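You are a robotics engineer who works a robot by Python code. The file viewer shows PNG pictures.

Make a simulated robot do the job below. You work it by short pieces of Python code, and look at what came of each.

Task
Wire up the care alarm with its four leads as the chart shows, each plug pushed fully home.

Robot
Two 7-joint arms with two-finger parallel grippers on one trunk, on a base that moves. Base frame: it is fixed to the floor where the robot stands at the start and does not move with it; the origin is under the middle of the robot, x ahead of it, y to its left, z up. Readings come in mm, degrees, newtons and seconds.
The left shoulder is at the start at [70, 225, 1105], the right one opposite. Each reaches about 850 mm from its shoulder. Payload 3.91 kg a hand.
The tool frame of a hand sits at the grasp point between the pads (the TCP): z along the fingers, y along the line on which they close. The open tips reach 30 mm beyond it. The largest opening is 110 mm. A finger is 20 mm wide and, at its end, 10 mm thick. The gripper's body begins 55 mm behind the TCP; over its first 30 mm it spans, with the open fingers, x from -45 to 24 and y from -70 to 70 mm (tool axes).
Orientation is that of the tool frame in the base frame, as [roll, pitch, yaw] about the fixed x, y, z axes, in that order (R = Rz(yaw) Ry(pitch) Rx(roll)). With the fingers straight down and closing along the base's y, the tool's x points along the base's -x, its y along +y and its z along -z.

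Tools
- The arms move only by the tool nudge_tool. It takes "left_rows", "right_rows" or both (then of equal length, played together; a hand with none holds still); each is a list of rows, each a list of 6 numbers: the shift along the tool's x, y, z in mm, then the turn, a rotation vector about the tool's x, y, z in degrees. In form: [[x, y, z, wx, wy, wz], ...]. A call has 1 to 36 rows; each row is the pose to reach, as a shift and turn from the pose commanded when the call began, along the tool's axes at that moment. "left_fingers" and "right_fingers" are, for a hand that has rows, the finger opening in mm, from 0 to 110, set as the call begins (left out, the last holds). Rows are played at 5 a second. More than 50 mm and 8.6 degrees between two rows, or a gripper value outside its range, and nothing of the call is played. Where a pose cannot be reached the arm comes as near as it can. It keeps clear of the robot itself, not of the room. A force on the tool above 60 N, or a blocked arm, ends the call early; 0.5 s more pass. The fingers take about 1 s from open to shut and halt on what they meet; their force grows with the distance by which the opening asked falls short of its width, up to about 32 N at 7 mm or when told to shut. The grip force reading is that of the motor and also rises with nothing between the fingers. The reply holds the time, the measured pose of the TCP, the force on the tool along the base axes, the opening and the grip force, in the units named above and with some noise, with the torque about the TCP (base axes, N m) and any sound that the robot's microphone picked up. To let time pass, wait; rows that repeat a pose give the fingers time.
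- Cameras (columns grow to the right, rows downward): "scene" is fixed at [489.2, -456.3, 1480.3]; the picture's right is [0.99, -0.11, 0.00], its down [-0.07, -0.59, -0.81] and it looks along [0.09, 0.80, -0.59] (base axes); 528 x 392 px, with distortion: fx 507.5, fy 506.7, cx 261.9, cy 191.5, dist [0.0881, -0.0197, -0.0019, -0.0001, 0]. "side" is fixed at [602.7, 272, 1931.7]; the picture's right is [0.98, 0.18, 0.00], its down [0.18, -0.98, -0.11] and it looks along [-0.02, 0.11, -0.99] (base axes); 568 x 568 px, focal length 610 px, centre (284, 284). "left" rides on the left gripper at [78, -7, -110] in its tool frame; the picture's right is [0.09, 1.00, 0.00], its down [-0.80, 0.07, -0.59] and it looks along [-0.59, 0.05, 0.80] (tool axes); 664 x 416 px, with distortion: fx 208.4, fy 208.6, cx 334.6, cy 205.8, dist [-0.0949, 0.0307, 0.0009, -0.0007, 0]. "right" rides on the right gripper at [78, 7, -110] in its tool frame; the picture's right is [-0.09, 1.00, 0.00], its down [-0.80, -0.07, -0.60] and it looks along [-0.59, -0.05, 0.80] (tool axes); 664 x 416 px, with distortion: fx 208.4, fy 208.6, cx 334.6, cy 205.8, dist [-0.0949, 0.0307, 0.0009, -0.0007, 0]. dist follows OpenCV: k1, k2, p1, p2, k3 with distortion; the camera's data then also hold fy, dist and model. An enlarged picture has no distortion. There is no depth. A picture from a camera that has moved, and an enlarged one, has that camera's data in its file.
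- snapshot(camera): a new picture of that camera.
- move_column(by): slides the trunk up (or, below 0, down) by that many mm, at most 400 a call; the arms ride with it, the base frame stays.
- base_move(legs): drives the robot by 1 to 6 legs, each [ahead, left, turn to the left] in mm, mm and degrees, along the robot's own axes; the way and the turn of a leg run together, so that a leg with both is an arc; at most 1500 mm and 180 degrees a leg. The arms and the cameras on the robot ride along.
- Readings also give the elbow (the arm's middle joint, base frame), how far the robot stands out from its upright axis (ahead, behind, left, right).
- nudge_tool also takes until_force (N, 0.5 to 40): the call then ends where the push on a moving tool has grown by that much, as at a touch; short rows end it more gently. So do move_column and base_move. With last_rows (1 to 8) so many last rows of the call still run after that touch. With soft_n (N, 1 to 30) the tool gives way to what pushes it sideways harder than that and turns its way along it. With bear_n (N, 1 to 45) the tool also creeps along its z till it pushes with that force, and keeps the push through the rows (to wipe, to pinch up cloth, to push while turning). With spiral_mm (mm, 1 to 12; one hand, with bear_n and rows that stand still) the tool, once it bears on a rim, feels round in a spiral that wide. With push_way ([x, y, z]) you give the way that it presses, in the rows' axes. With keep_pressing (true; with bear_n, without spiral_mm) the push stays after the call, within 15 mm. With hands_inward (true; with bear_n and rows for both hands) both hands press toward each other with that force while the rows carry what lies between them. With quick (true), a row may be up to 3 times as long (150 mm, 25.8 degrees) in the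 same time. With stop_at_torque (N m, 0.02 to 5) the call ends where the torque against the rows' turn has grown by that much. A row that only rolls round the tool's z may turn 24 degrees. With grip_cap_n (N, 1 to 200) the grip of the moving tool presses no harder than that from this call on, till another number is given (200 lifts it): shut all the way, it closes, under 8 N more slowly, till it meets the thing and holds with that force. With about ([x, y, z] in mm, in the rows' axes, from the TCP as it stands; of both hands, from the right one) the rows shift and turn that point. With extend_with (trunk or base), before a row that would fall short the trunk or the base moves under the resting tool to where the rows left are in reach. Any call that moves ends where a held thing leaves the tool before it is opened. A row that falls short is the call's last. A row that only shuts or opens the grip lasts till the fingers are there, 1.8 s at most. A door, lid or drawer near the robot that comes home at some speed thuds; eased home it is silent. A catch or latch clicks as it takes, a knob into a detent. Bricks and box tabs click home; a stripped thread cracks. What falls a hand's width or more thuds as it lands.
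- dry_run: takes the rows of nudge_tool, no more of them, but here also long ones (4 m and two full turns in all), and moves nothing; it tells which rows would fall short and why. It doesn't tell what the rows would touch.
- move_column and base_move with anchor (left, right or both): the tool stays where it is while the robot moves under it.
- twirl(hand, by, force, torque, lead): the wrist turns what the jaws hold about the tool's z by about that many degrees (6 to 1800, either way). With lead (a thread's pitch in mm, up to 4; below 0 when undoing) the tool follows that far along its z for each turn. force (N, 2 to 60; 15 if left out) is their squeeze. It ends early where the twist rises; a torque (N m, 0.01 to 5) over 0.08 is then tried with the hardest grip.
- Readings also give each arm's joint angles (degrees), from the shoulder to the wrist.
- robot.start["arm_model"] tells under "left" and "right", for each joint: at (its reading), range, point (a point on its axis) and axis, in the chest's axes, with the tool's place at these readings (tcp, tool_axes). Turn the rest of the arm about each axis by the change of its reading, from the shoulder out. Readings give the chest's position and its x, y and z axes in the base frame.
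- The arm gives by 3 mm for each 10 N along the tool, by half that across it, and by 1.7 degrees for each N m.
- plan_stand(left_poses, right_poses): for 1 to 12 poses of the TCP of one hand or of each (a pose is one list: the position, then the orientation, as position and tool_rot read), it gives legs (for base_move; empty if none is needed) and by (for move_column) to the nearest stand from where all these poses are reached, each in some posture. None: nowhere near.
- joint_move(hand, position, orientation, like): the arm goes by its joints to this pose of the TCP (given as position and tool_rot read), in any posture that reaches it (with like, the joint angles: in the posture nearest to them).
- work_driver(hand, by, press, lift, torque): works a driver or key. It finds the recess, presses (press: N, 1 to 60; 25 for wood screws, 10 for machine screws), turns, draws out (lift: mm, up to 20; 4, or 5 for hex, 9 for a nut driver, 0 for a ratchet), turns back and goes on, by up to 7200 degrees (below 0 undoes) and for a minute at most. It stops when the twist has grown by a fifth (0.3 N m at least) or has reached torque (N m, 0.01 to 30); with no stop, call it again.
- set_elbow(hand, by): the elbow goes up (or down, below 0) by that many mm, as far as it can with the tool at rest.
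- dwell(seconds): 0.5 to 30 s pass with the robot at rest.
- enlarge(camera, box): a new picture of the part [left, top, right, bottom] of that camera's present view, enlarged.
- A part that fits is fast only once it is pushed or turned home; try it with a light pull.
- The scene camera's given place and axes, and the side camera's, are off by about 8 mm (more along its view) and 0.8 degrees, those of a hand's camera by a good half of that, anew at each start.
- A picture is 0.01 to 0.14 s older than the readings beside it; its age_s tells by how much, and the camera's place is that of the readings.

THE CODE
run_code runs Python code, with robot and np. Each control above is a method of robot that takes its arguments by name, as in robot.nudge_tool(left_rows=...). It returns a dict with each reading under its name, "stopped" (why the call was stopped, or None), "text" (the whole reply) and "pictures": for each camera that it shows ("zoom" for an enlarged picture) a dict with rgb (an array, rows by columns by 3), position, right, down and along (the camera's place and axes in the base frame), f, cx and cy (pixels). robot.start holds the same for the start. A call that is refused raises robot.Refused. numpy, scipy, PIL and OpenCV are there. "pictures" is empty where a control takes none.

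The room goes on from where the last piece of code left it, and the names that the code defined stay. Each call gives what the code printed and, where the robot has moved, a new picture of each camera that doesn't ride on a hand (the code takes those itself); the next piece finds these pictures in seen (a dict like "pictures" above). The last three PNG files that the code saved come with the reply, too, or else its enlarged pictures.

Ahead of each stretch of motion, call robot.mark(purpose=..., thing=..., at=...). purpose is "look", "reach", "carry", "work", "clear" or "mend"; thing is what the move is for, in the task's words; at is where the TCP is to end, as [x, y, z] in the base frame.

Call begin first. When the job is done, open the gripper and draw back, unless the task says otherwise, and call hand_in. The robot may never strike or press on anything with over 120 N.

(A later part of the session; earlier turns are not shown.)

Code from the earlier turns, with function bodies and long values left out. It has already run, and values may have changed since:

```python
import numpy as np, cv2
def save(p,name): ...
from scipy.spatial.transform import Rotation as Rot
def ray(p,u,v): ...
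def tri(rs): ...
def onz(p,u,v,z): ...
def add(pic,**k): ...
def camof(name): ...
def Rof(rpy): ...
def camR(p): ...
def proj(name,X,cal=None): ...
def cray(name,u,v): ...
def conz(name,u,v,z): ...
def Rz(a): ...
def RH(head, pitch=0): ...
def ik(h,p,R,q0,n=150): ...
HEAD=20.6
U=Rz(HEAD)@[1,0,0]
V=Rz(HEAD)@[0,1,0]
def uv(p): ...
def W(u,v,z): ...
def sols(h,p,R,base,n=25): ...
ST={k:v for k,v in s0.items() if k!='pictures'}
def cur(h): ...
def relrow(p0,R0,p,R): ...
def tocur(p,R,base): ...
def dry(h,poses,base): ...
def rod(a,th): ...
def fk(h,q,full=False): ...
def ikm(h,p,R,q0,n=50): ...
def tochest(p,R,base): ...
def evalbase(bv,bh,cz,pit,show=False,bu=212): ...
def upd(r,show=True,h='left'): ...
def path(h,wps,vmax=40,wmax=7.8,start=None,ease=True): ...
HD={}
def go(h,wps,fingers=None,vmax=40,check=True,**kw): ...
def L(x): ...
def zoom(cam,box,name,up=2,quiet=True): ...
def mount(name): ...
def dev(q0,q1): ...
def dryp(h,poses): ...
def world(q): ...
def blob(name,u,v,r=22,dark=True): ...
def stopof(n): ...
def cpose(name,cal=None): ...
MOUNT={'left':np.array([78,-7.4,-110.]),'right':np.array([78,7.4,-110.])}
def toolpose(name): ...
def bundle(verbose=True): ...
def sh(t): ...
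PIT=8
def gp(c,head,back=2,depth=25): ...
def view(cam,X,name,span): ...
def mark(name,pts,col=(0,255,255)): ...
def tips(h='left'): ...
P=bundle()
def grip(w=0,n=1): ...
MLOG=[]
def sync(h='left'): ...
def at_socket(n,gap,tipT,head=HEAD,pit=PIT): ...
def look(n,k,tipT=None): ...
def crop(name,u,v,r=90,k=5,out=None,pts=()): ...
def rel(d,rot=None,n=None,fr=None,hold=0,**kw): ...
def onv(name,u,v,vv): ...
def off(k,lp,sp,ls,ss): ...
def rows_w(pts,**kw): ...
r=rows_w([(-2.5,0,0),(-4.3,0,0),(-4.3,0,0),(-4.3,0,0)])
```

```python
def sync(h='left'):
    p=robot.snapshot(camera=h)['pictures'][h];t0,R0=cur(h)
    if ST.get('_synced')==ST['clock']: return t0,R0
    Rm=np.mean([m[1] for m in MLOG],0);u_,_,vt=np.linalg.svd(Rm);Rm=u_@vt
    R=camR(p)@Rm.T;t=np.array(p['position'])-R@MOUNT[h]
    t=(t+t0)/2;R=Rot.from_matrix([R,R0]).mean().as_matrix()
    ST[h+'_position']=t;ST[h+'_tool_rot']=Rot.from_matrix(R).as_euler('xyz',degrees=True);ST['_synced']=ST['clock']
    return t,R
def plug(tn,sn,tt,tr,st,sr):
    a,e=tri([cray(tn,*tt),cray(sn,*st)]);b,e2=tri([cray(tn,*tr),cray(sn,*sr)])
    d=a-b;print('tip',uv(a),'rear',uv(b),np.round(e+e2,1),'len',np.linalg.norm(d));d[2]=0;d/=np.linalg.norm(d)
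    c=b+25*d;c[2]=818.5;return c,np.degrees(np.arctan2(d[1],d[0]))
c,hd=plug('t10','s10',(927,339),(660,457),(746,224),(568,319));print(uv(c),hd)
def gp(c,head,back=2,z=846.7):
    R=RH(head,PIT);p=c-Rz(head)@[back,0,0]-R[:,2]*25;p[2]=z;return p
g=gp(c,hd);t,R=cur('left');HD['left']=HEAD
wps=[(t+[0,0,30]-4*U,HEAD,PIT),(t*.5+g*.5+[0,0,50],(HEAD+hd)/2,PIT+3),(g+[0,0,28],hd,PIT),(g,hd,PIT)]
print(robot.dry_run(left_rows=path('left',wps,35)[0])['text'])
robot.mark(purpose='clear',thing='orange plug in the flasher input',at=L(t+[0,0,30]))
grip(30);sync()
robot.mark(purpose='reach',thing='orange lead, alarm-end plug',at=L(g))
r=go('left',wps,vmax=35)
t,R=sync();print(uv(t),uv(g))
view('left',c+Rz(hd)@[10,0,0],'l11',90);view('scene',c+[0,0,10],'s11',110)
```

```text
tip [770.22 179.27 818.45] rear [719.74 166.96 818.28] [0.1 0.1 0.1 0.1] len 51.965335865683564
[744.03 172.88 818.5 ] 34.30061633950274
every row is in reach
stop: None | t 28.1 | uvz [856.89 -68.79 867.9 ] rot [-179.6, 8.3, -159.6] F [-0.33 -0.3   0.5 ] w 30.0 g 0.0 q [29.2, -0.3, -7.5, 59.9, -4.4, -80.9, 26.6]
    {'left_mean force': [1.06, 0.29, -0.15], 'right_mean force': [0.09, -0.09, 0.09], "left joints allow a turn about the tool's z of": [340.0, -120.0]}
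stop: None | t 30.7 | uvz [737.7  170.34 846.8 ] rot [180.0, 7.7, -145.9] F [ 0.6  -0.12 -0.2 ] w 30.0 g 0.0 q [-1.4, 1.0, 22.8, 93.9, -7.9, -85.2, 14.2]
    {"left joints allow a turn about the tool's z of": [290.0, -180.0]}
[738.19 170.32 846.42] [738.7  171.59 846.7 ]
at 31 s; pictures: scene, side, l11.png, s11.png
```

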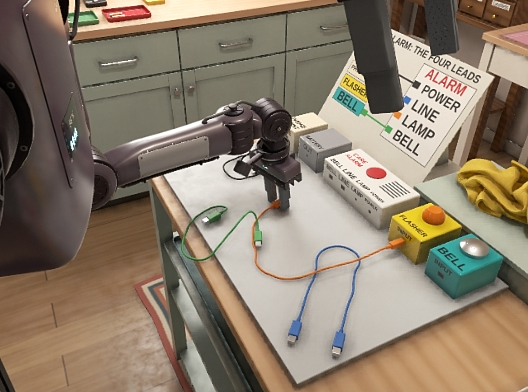

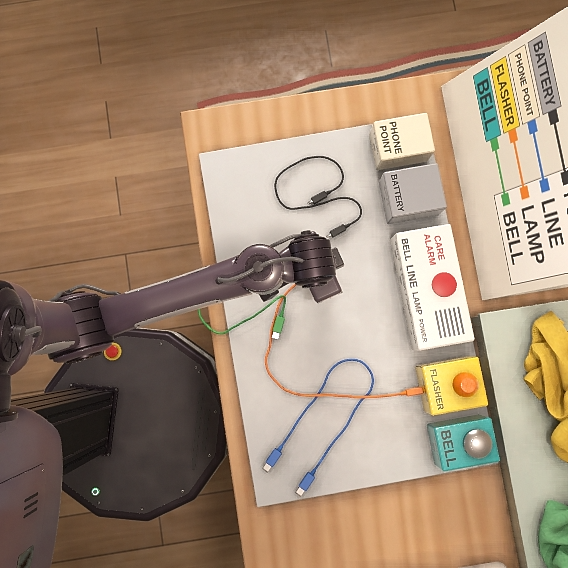

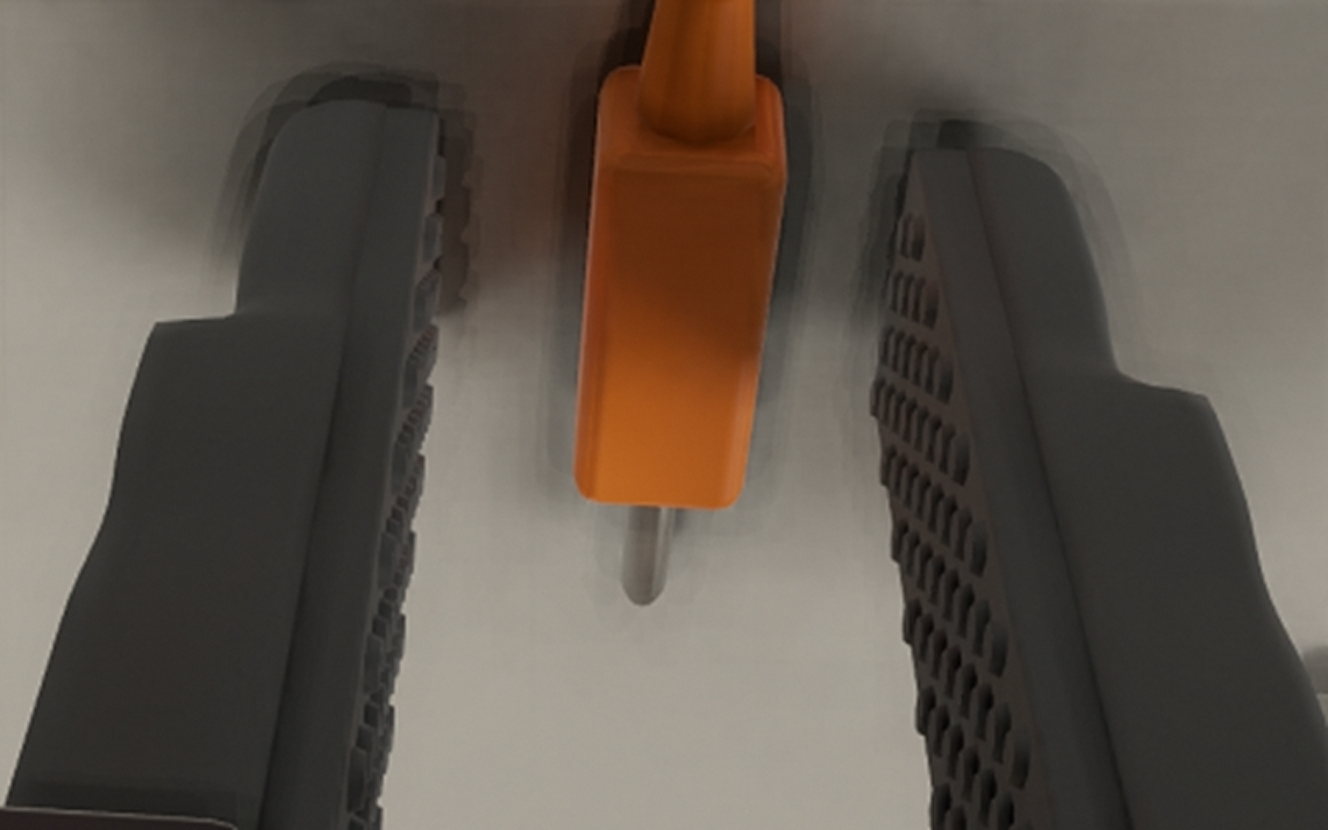

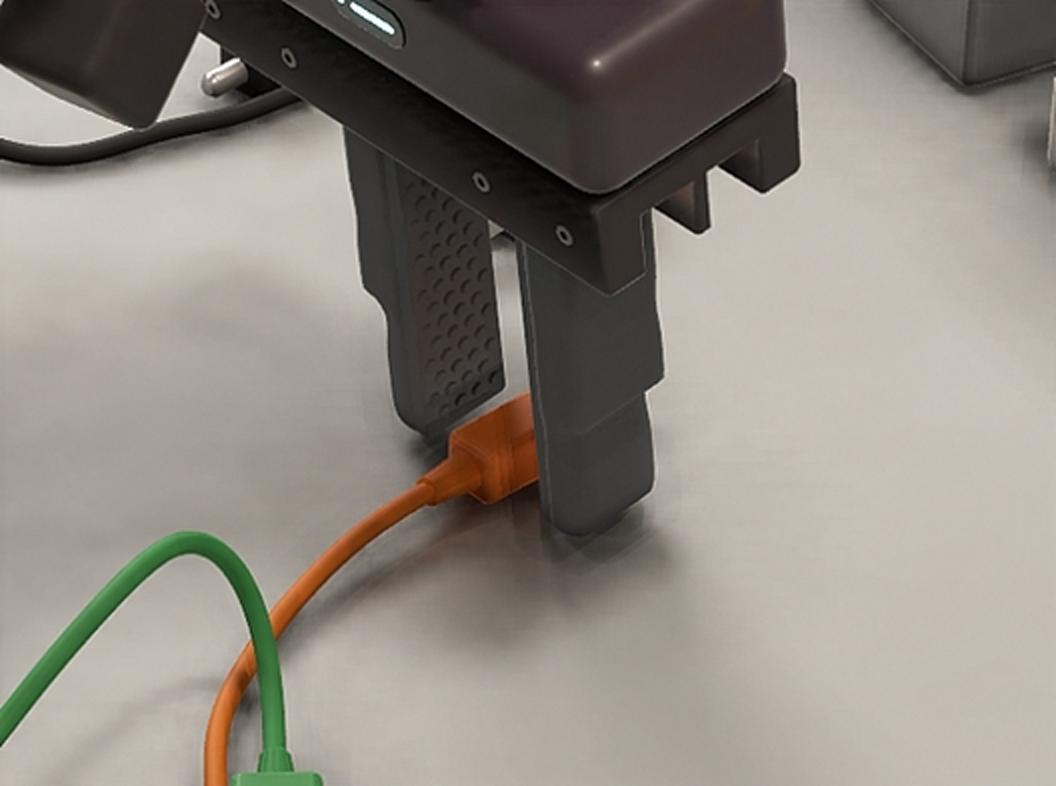

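```python
def go(h,wps,fingers=None,vmax=40,check=True,settle=0,**kw):
    rows,out=path(h,wps,vmax)
    rows+= [rows[-1]]*settle
    assert len(rows)<=36,len(rows)
    if check:
        d=robot.dry_run(**{h+'_rows':rows})['text']
        if 'every row' not in d: print('NOT RUN',d);return None
    a={h+'_rows':rows}
    if fingers is not None: a[h+'_fingers']=fingers
    r=robot.nudge_tool(**a,**kw);HD[h]=out[-1][3]
    upd(r,h=h);t,R=sync(h);print('   at',uv(t),'aim',uv(out[-1][:3]));return r
grip(0);t,R=sync();print(uv(t))
def standoff(n,pin,gap,zg): return W(P[n]@U-21.6-pin-gap,P[n]@V-.3,zg+24.3)
tg=standoff('aLAMP',14,4.5,846.6)
robot.mark(purpose='carry',thing="orange plug to the alarm's LAMP socket",at=L(tg))
r=go('left',[(t+[3,0,16],hd,PIT),(t*.5+tg*.5+[-6,-10,14],HEAD+4,PIT),(tg-16*U+[0,0,1],HEAD,PIT),(tg,HEAD,PIT)],vmax=24,settle=1)
look('aLAMP',12)
```

```text
stop: None | t 31.6 | uvz [737.28 170.07 847.1 ] rot [180.0, 7.7, -145.9] F [0.05 0.41 0.7 ] w 10.8 g 32.1 q [-1.5, 0.9, 22.8, 94.0, -7.9, -85.3, 14.2]
    {'left_mean force': [-0.08, 0.03, -0.18], 'right_mean force': [0.05, -0.14, 0.19], "left joints allow a turn about the tool's z of": [290.0, -180.0]}
[737.75 170.09 846.69]
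stop: None | t 33.8 | uvz [841.63  83.31 872.5 ] rot [-180.0, 8.3, -159.1] F [ 0.23 -0.52  0.  ] w 10.8 g 32.0 q [18.0, 4.9, 10.8, 74.9, -8.8, -85.0, 12.9]
    {"left joints allow a turn about the tool's z of": [280.0, -230.0]}
   at [841.2  83.5 872.4] aim [840.15  81.35 870.9 ]
l12 [[650.2, 525.5]]
s12 [[623.3, 365.5]]
at 34 s; pictures: scene, side, l12.png, s12.png
```

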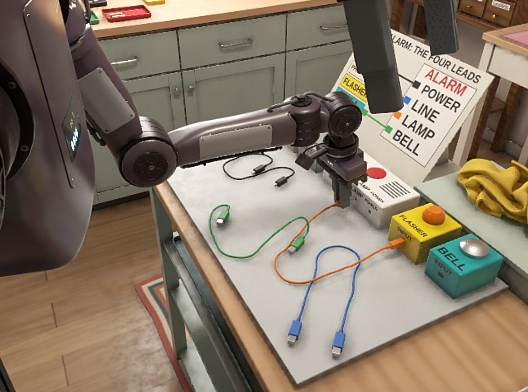

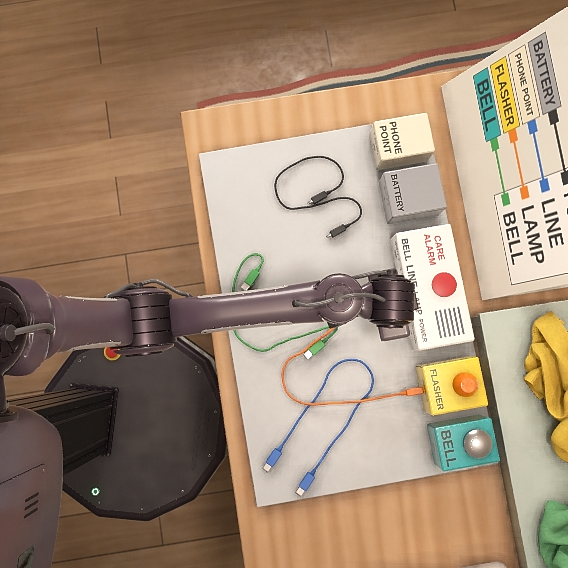

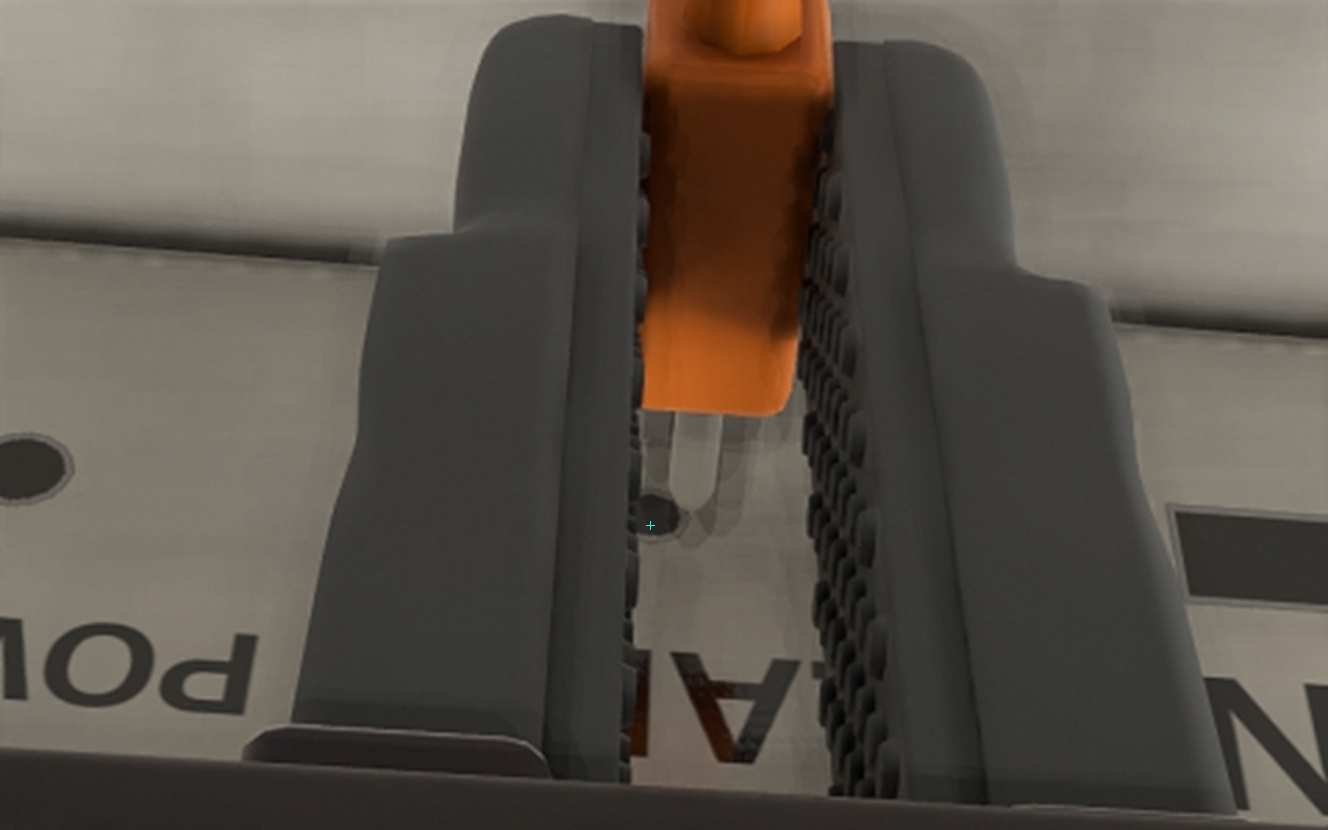

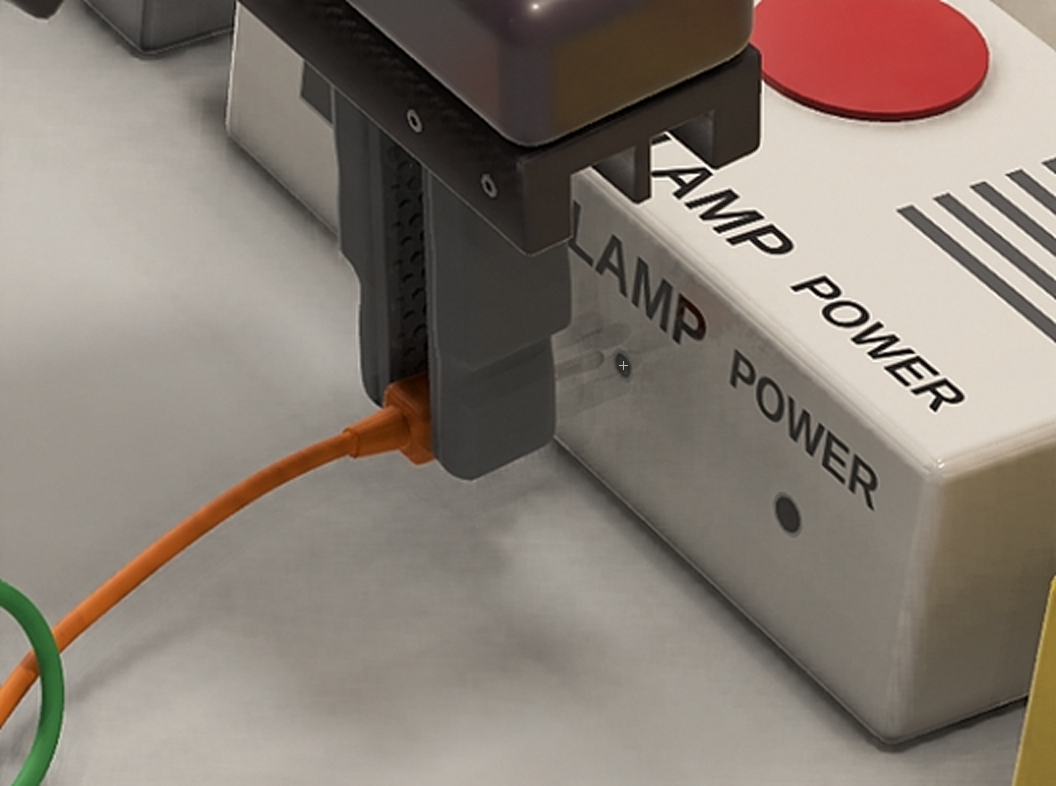

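```python
crop('s12',600,362,60,8);crop('l12',680,490,100,5)
```

```text
s12 origin 540 317 scale 8
l12 origin 580 415 scale 5
at 34 s; pictures: s12_c.png, l12_c.png
```

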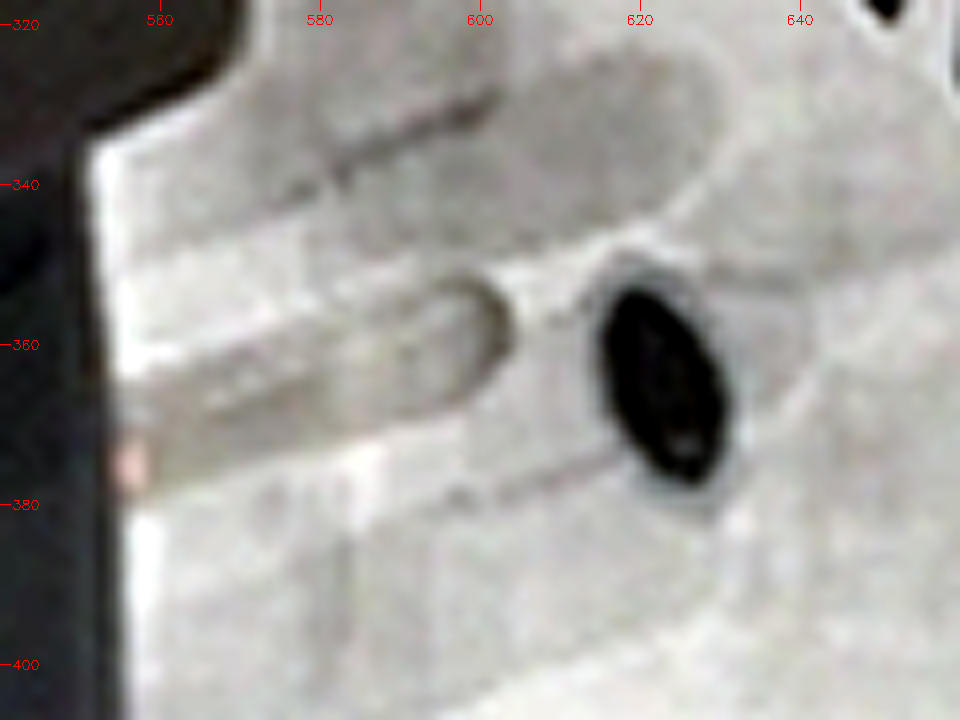

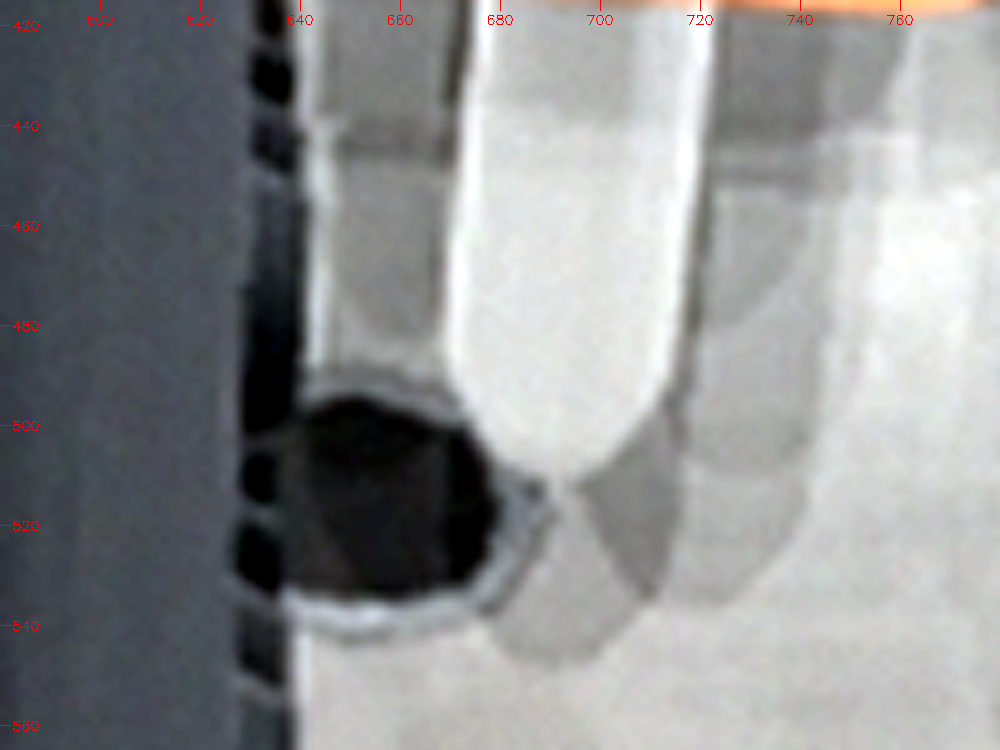

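```python
d=uv(off(12,(692,487),(595,360),(651.5,515),(623,365.3)))
t,R=cur('left')
robot.mark(purpose='work',thing="orange plug into the alarm's LAMP socket",at=L(t+W(d[0]+12.3,d[1],d[2])))
gap=d[0]-1.75;dv,dz=d[1]+.1,d[2]+.5
r=rows_w([(gap*.3,dv*.8,dz*.8),(gap-1.5,dv,dz)]+[(gap+u,dv,dz) for u in (0,1.5,3,5,7)],until_force=5)
look('aLAMP',13)
```

```text
pin [875.82  84.48 843.16] 0.38 hole [879.98  81.72 842.39] 0.41 pin->hole [ 4.16 -2.76 -0.77]
stop: None | t 35.4 | uvz [850.13  80.64 871.6 ] rot [-179.8, 7.9, -159.1] F [-3.18  0.34 -1.6 ] w 10.7 g 32.0 q [19.8, 5.2, 10.3, 72.3, -8.6, -84.6, 13.0]
    {"left joints allow a turn about the tool's z of": [280.0, -250.0]}
   moved [ 8.68 -2.56 -0.81] asked (np.float64(9.407919102153052), np.float64(-2.663008203404132), np.float64(-0.26917373783624043)) now [849.87  80.94 871.59] [-179.9     7.94 -159.04] M [-0.06, 0.1, 0.0] meanF [0. 0. 0.]
l13 [[643.4, 539.4]]
s13 [[623.3, 365.5]]
at 35 s; pictures: scene, side, l13.png, s13.png
```

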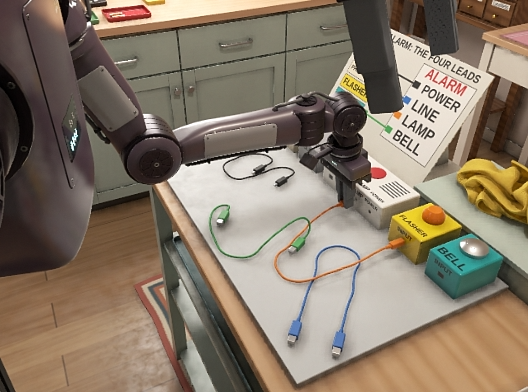

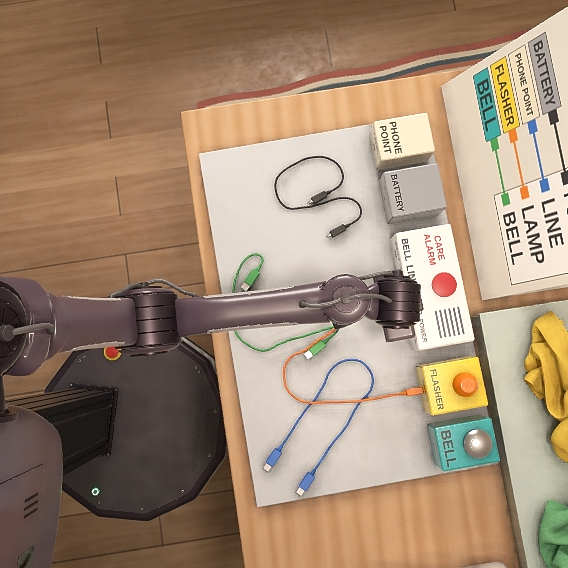

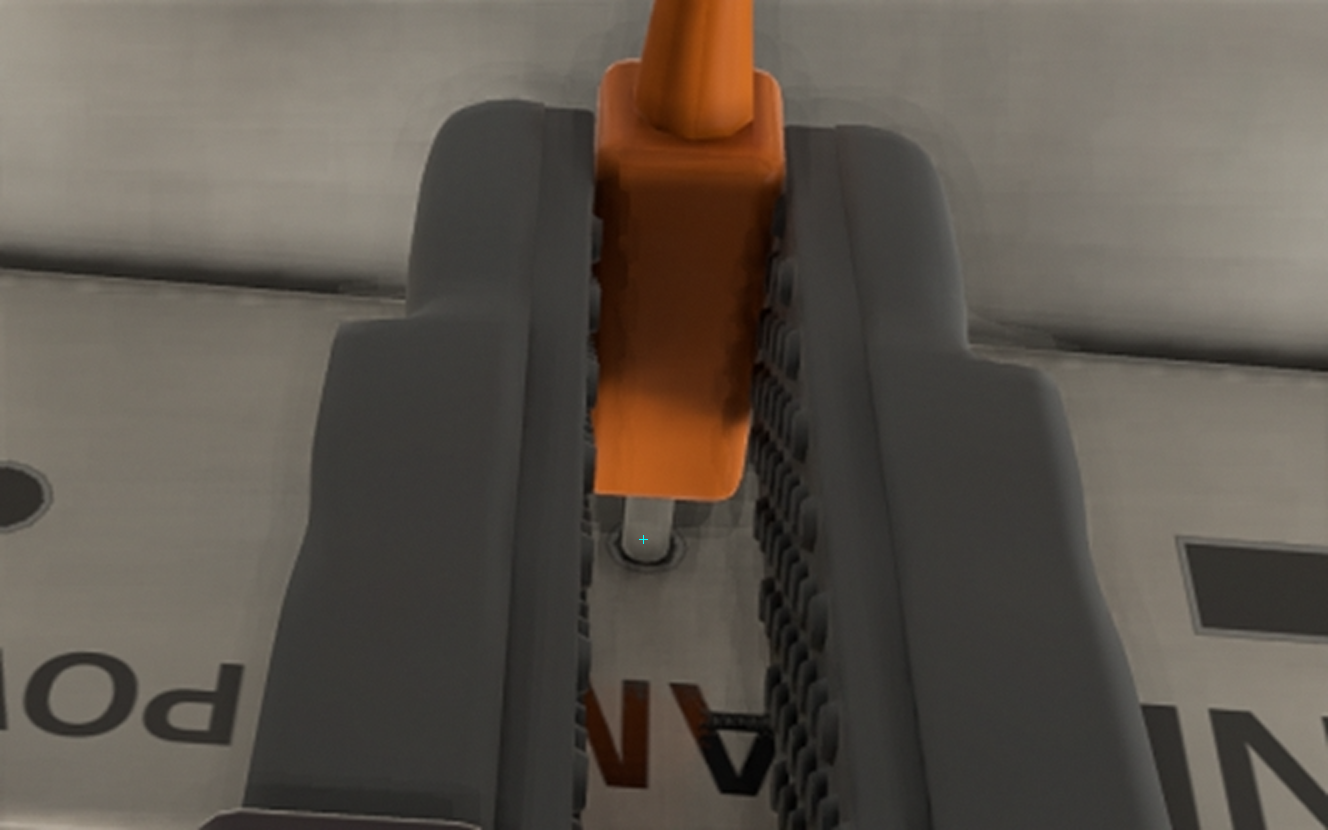

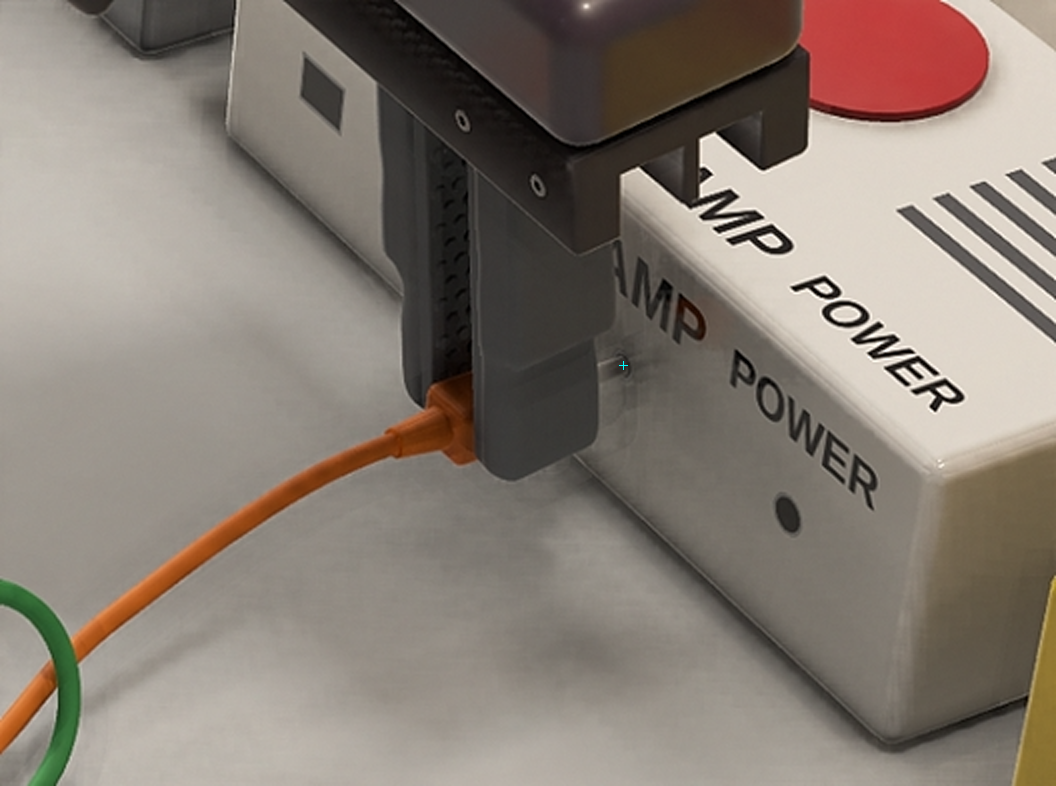

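```python
r=rows_w([(u,0,-.3) for u in (2,4,5.5,7,8.5,10,11,11.7)],until_force=16)
look('aLAMP',14)
if 'snap' in str(r.get('heard')):
    r=rows_w([(-3,0,0),(-5.3,0,0),(-5.3,0,0),(-5.3,0,0)])
    view('scene',P['aLAMP']-20*U,'s15',90)
```

```text
stop: None | t 37.3 | uvz [859.13  80.15 871.2 ] rot [179.8, 7.7, -159.1] F [-11.6    1.26   2.  ] w 10.7 g 31.8 q [22.3, 5.8, 9.8, 68.7, -8.3, -83.9, 12.9]
    {"left joints allow a turn about the tool's z of": [320.0, -310.0], 'heard': 'snap'}
   moved [ 9.32 -0.39 -0.01] asked (11.7, 0, -0.3) now [859.19  80.55 871.58] [ 179.86    7.74 -159.05] M [-0.02, 0.2, 0.02] meanF [0. 0. 0.]
l14 [[646.9, 550.4]]
s14 [[623.3, 365.5]]
stop: None | t 38.3 | uvz [858.85  80.25 870.8 ] rot [180.0, 8.4, -159.0] F [ 3.1   1.72 -0.2 ] w 10.7 g 31.5 q [21.1, 5.6, 9.9, 70.5, -8.3, -83.6, 13.0]
    {'left_mean force': [0.24, 1.54, -0.05], 'right_mean force': [0.05, 0.17, -0.22], "left joints allow a turn about the tool's z of": [320.0, -260.0]}
   moved [-0.69  0.82 -0.79] asked (-5.3, 0, 0) now [858.5   81.37 870.8 ] [ 179.96    8.4  -158.93] M [0.07, 0.0, 0.01] meanF [ 0.77  1.36 -0.05]
at 38 s; pictures: scene, side, l14.png, s14.png, s15.png
```

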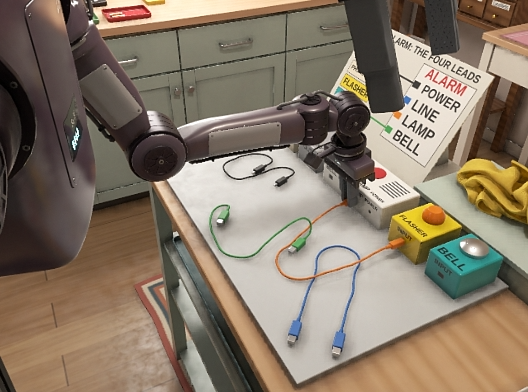

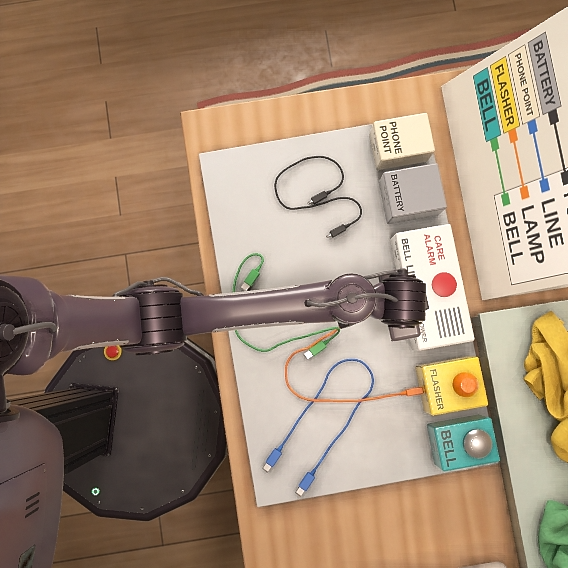

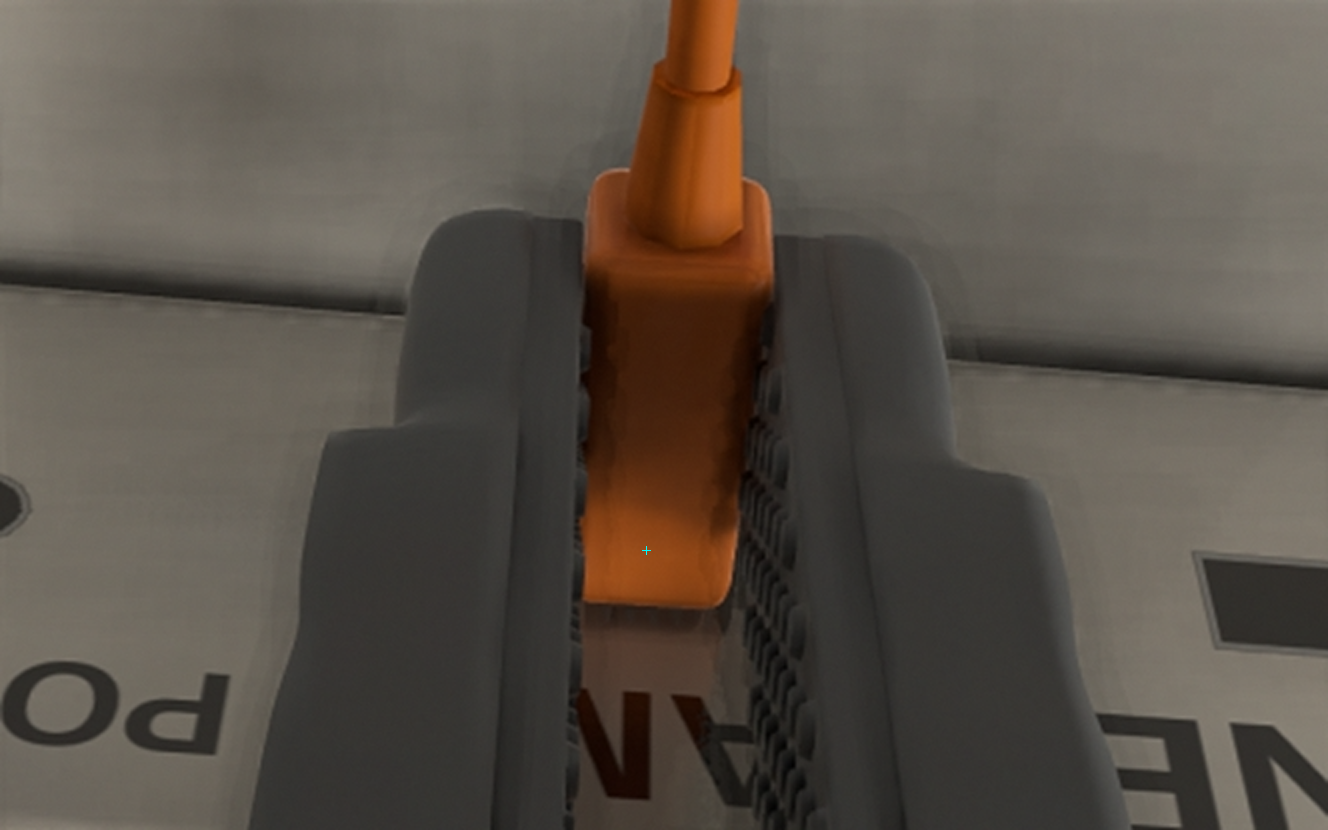

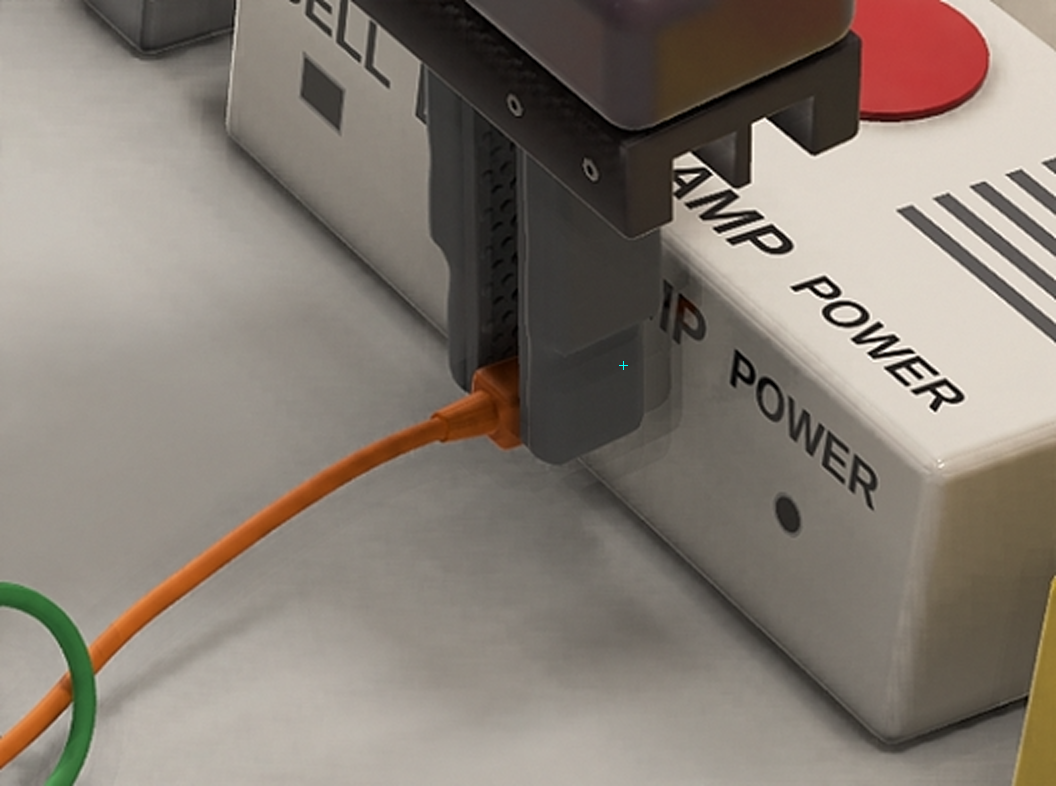

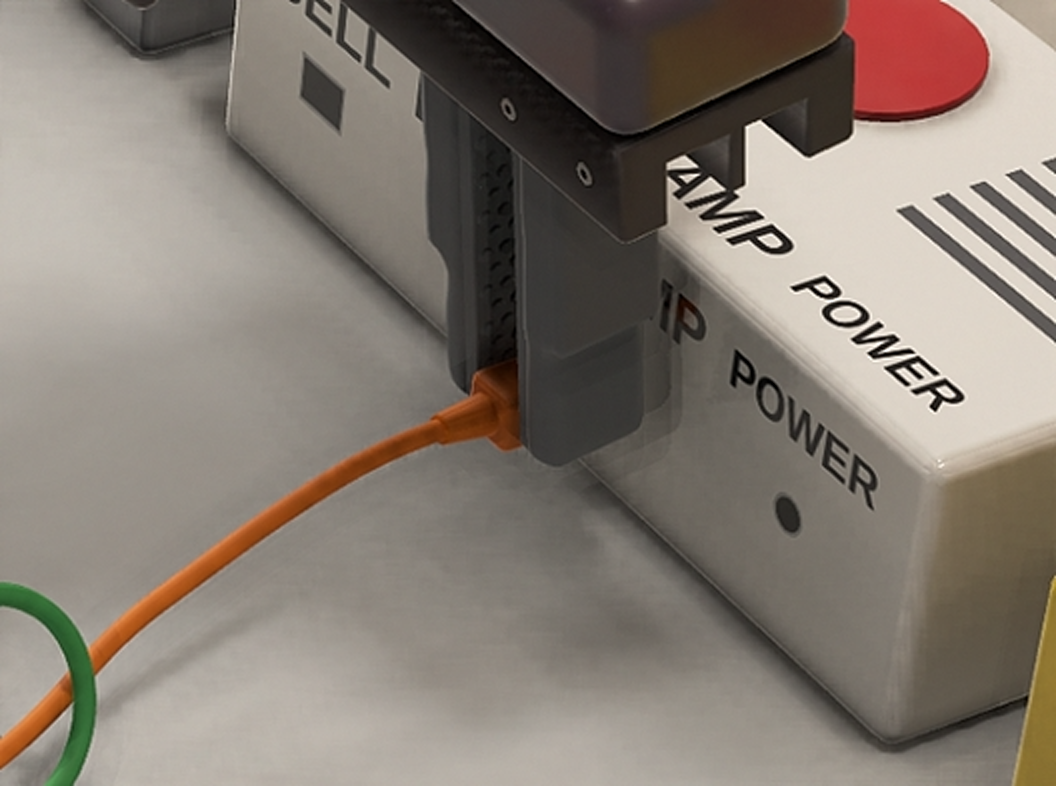

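```python
view('side',W(615,190,818),'t16',170);view('scene',W(660,110,818),'s16',260);view('side',W(715,40,818),'t16b',170)
```

```text
at 38 s; pictures: t16.png, s16.png, t16b.png
```

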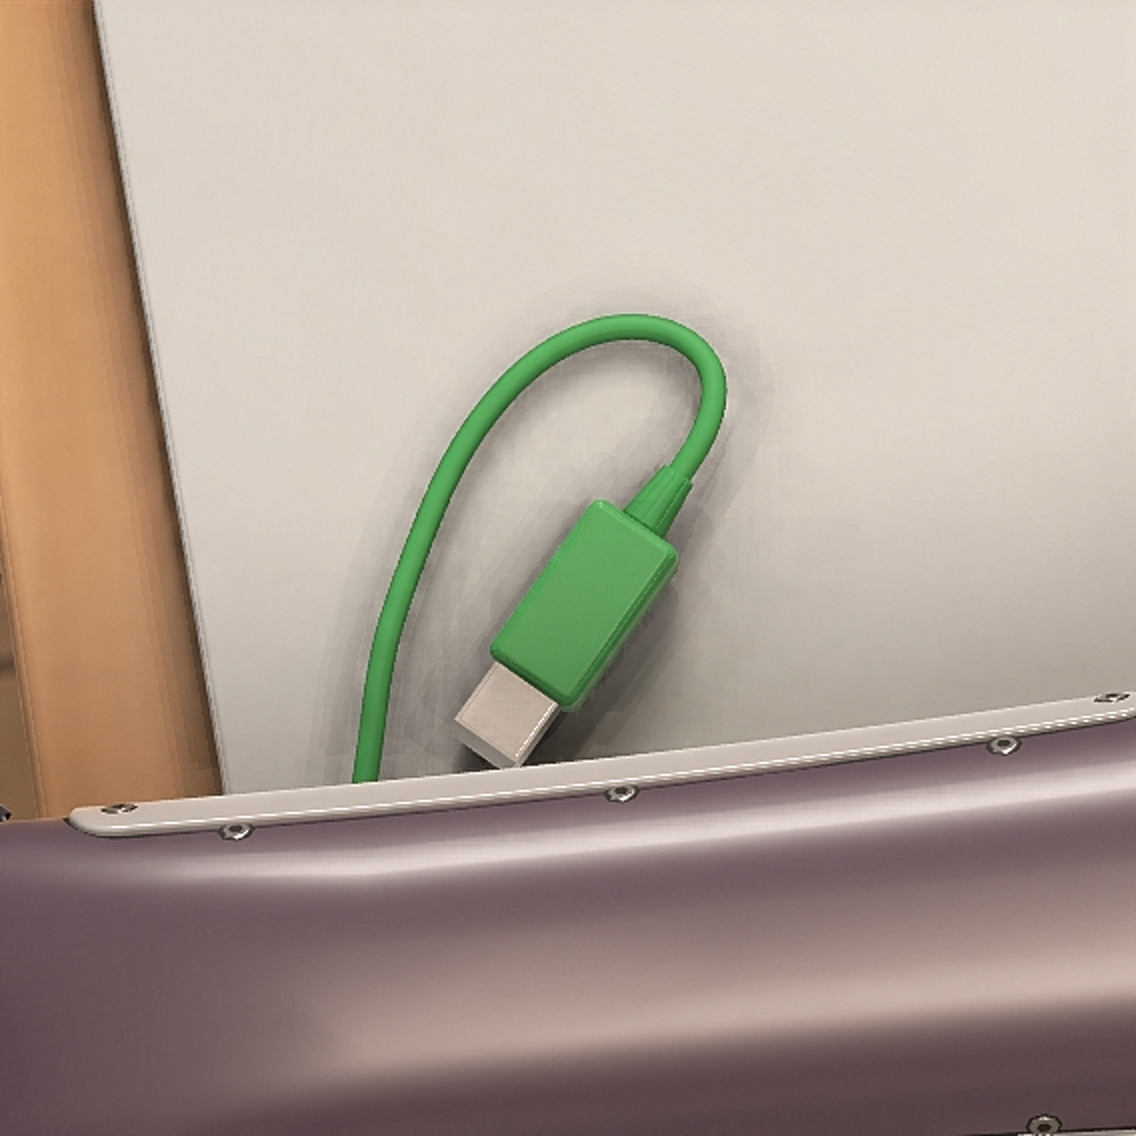

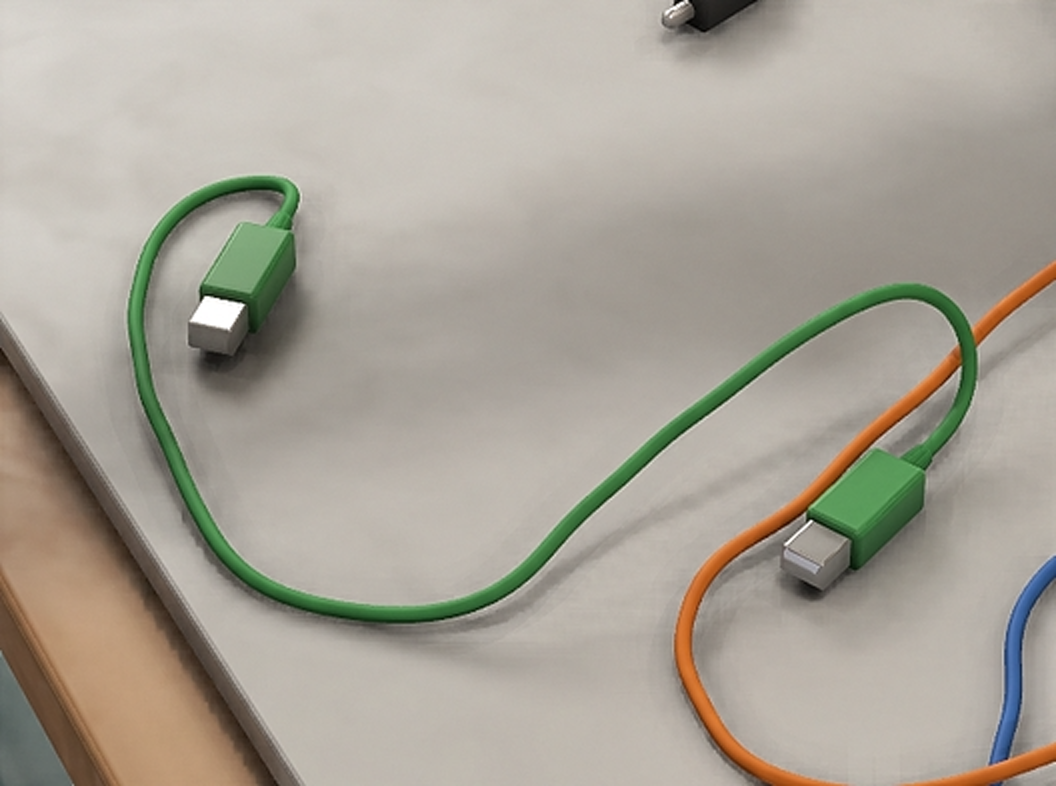

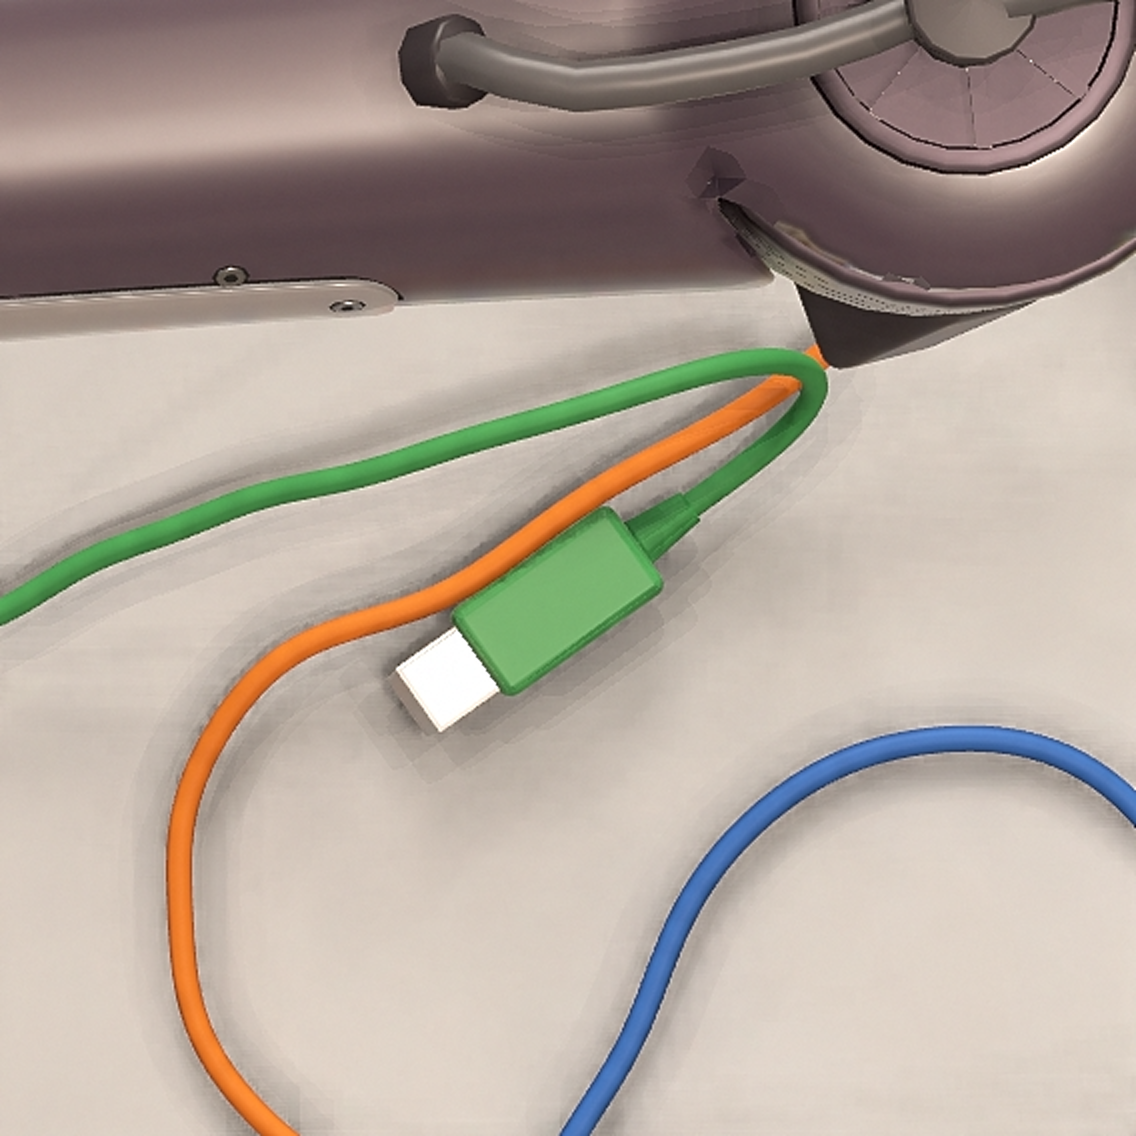

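```python
def plugB(tn,sn,ta,tb,tr,sa,sb,sr):
    a,e=tri([cray(tn,*ta),cray(sn,*sa)]);b,e1=tri([cray(tn,*tb),cray(sn,*sb)]);r_,e2=tri([cray(tn,*tr),cray(sn,*sr)])
    d=(a+b)/2-r_;print('a',uv(a),'b',uv(b),'rear',uv(r_),np.round(e+e1+e2,1),'len',np.linalg.norm(d[:2]));d[2]=0;d/=np.linalg.norm(d)
    c=r_+25*d;c[2]=818.5;return c,np.degrees(np.arctan2(d[1],d[0]))
c,hd=plugB('t16','s16',(456,717),(517,759),(679,474),(190,319),(235,326),(283,217));print(uv(c),hd)
g=gp(c,hd);t,R=cur('left');HD['left']=HEAD
wps=[(t+[0,0,32]-5*U,HEAD-3,PIT),(t*.55+g*.45+[0,0,58],HEAD*.45+hd*.55,PIT),(g+[0,0,36],hd+3,PIT),(g+[0,0,18],hd,PIT),(g,hd,PIT)]
rows=path('left',wps,35)[0];d=robot.dry_run(left_rows=rows)['text'];print(len(rows),d)
if 'every row' in d:
    robot.mark(purpose='clear',thing="orange plug in the alarm's LAMP socket",at=L(t+[0,0,32]))
    grip(27);sync()
    robot.mark(purpose='reach',thing='green lead, alarm-end plug',at=L(g))
    r=go('left',wps,vmax=35)
    view('left',c+Rz(hd)@[10,0,0],'l17',90);view('scene',c+[0,0,10],'s17',110)
```

```text
a [594.16 169.72 822.74] b [602.58 161.5  823.37] rear [634.05 201.32 819.29] [0.2 0.2 0.5 0.5 0.  0. ] len 50.48095288231728
[616.38 183.64 818.5 ] -114.36527789200095
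20 every row is in reach
stop: None | t 39.1 | uvz [858.5   79.32 870.9 ] rot [-179.9, 8.4, -159.5] F [ 0.14  0.37 -0.4 ] w 26.8 g 0.1 q [21.1, 5.6, 9.9, 70.4, -8.5, -83.6, 12.8]
    {'left_mean force': [0.95, 1.29, -0.18], 'right_mean force': [0.01, 0.15, -0.67], "left joints allow a turn about the tool's z of": [320.0, -260.0]}
stop: None | t 46.7 | uvz [619.85 187.93 848.4 ] rot [-179.7, 8.2, 65.9] F [0.06 0.73 0.  ] w 26.8 g 0.1 q [25.0, 74.6, -60.3, 101.0, -60.3, -12.2, -12.5]
    {"left joints allow a turn about the tool's z of": [160.0, -190.0]}
   at [619.8  187.7  848.34] aim [620.25 187.51 846.7 ]
at 47 s; pictures: scene, side, l17.png, s17.png
```

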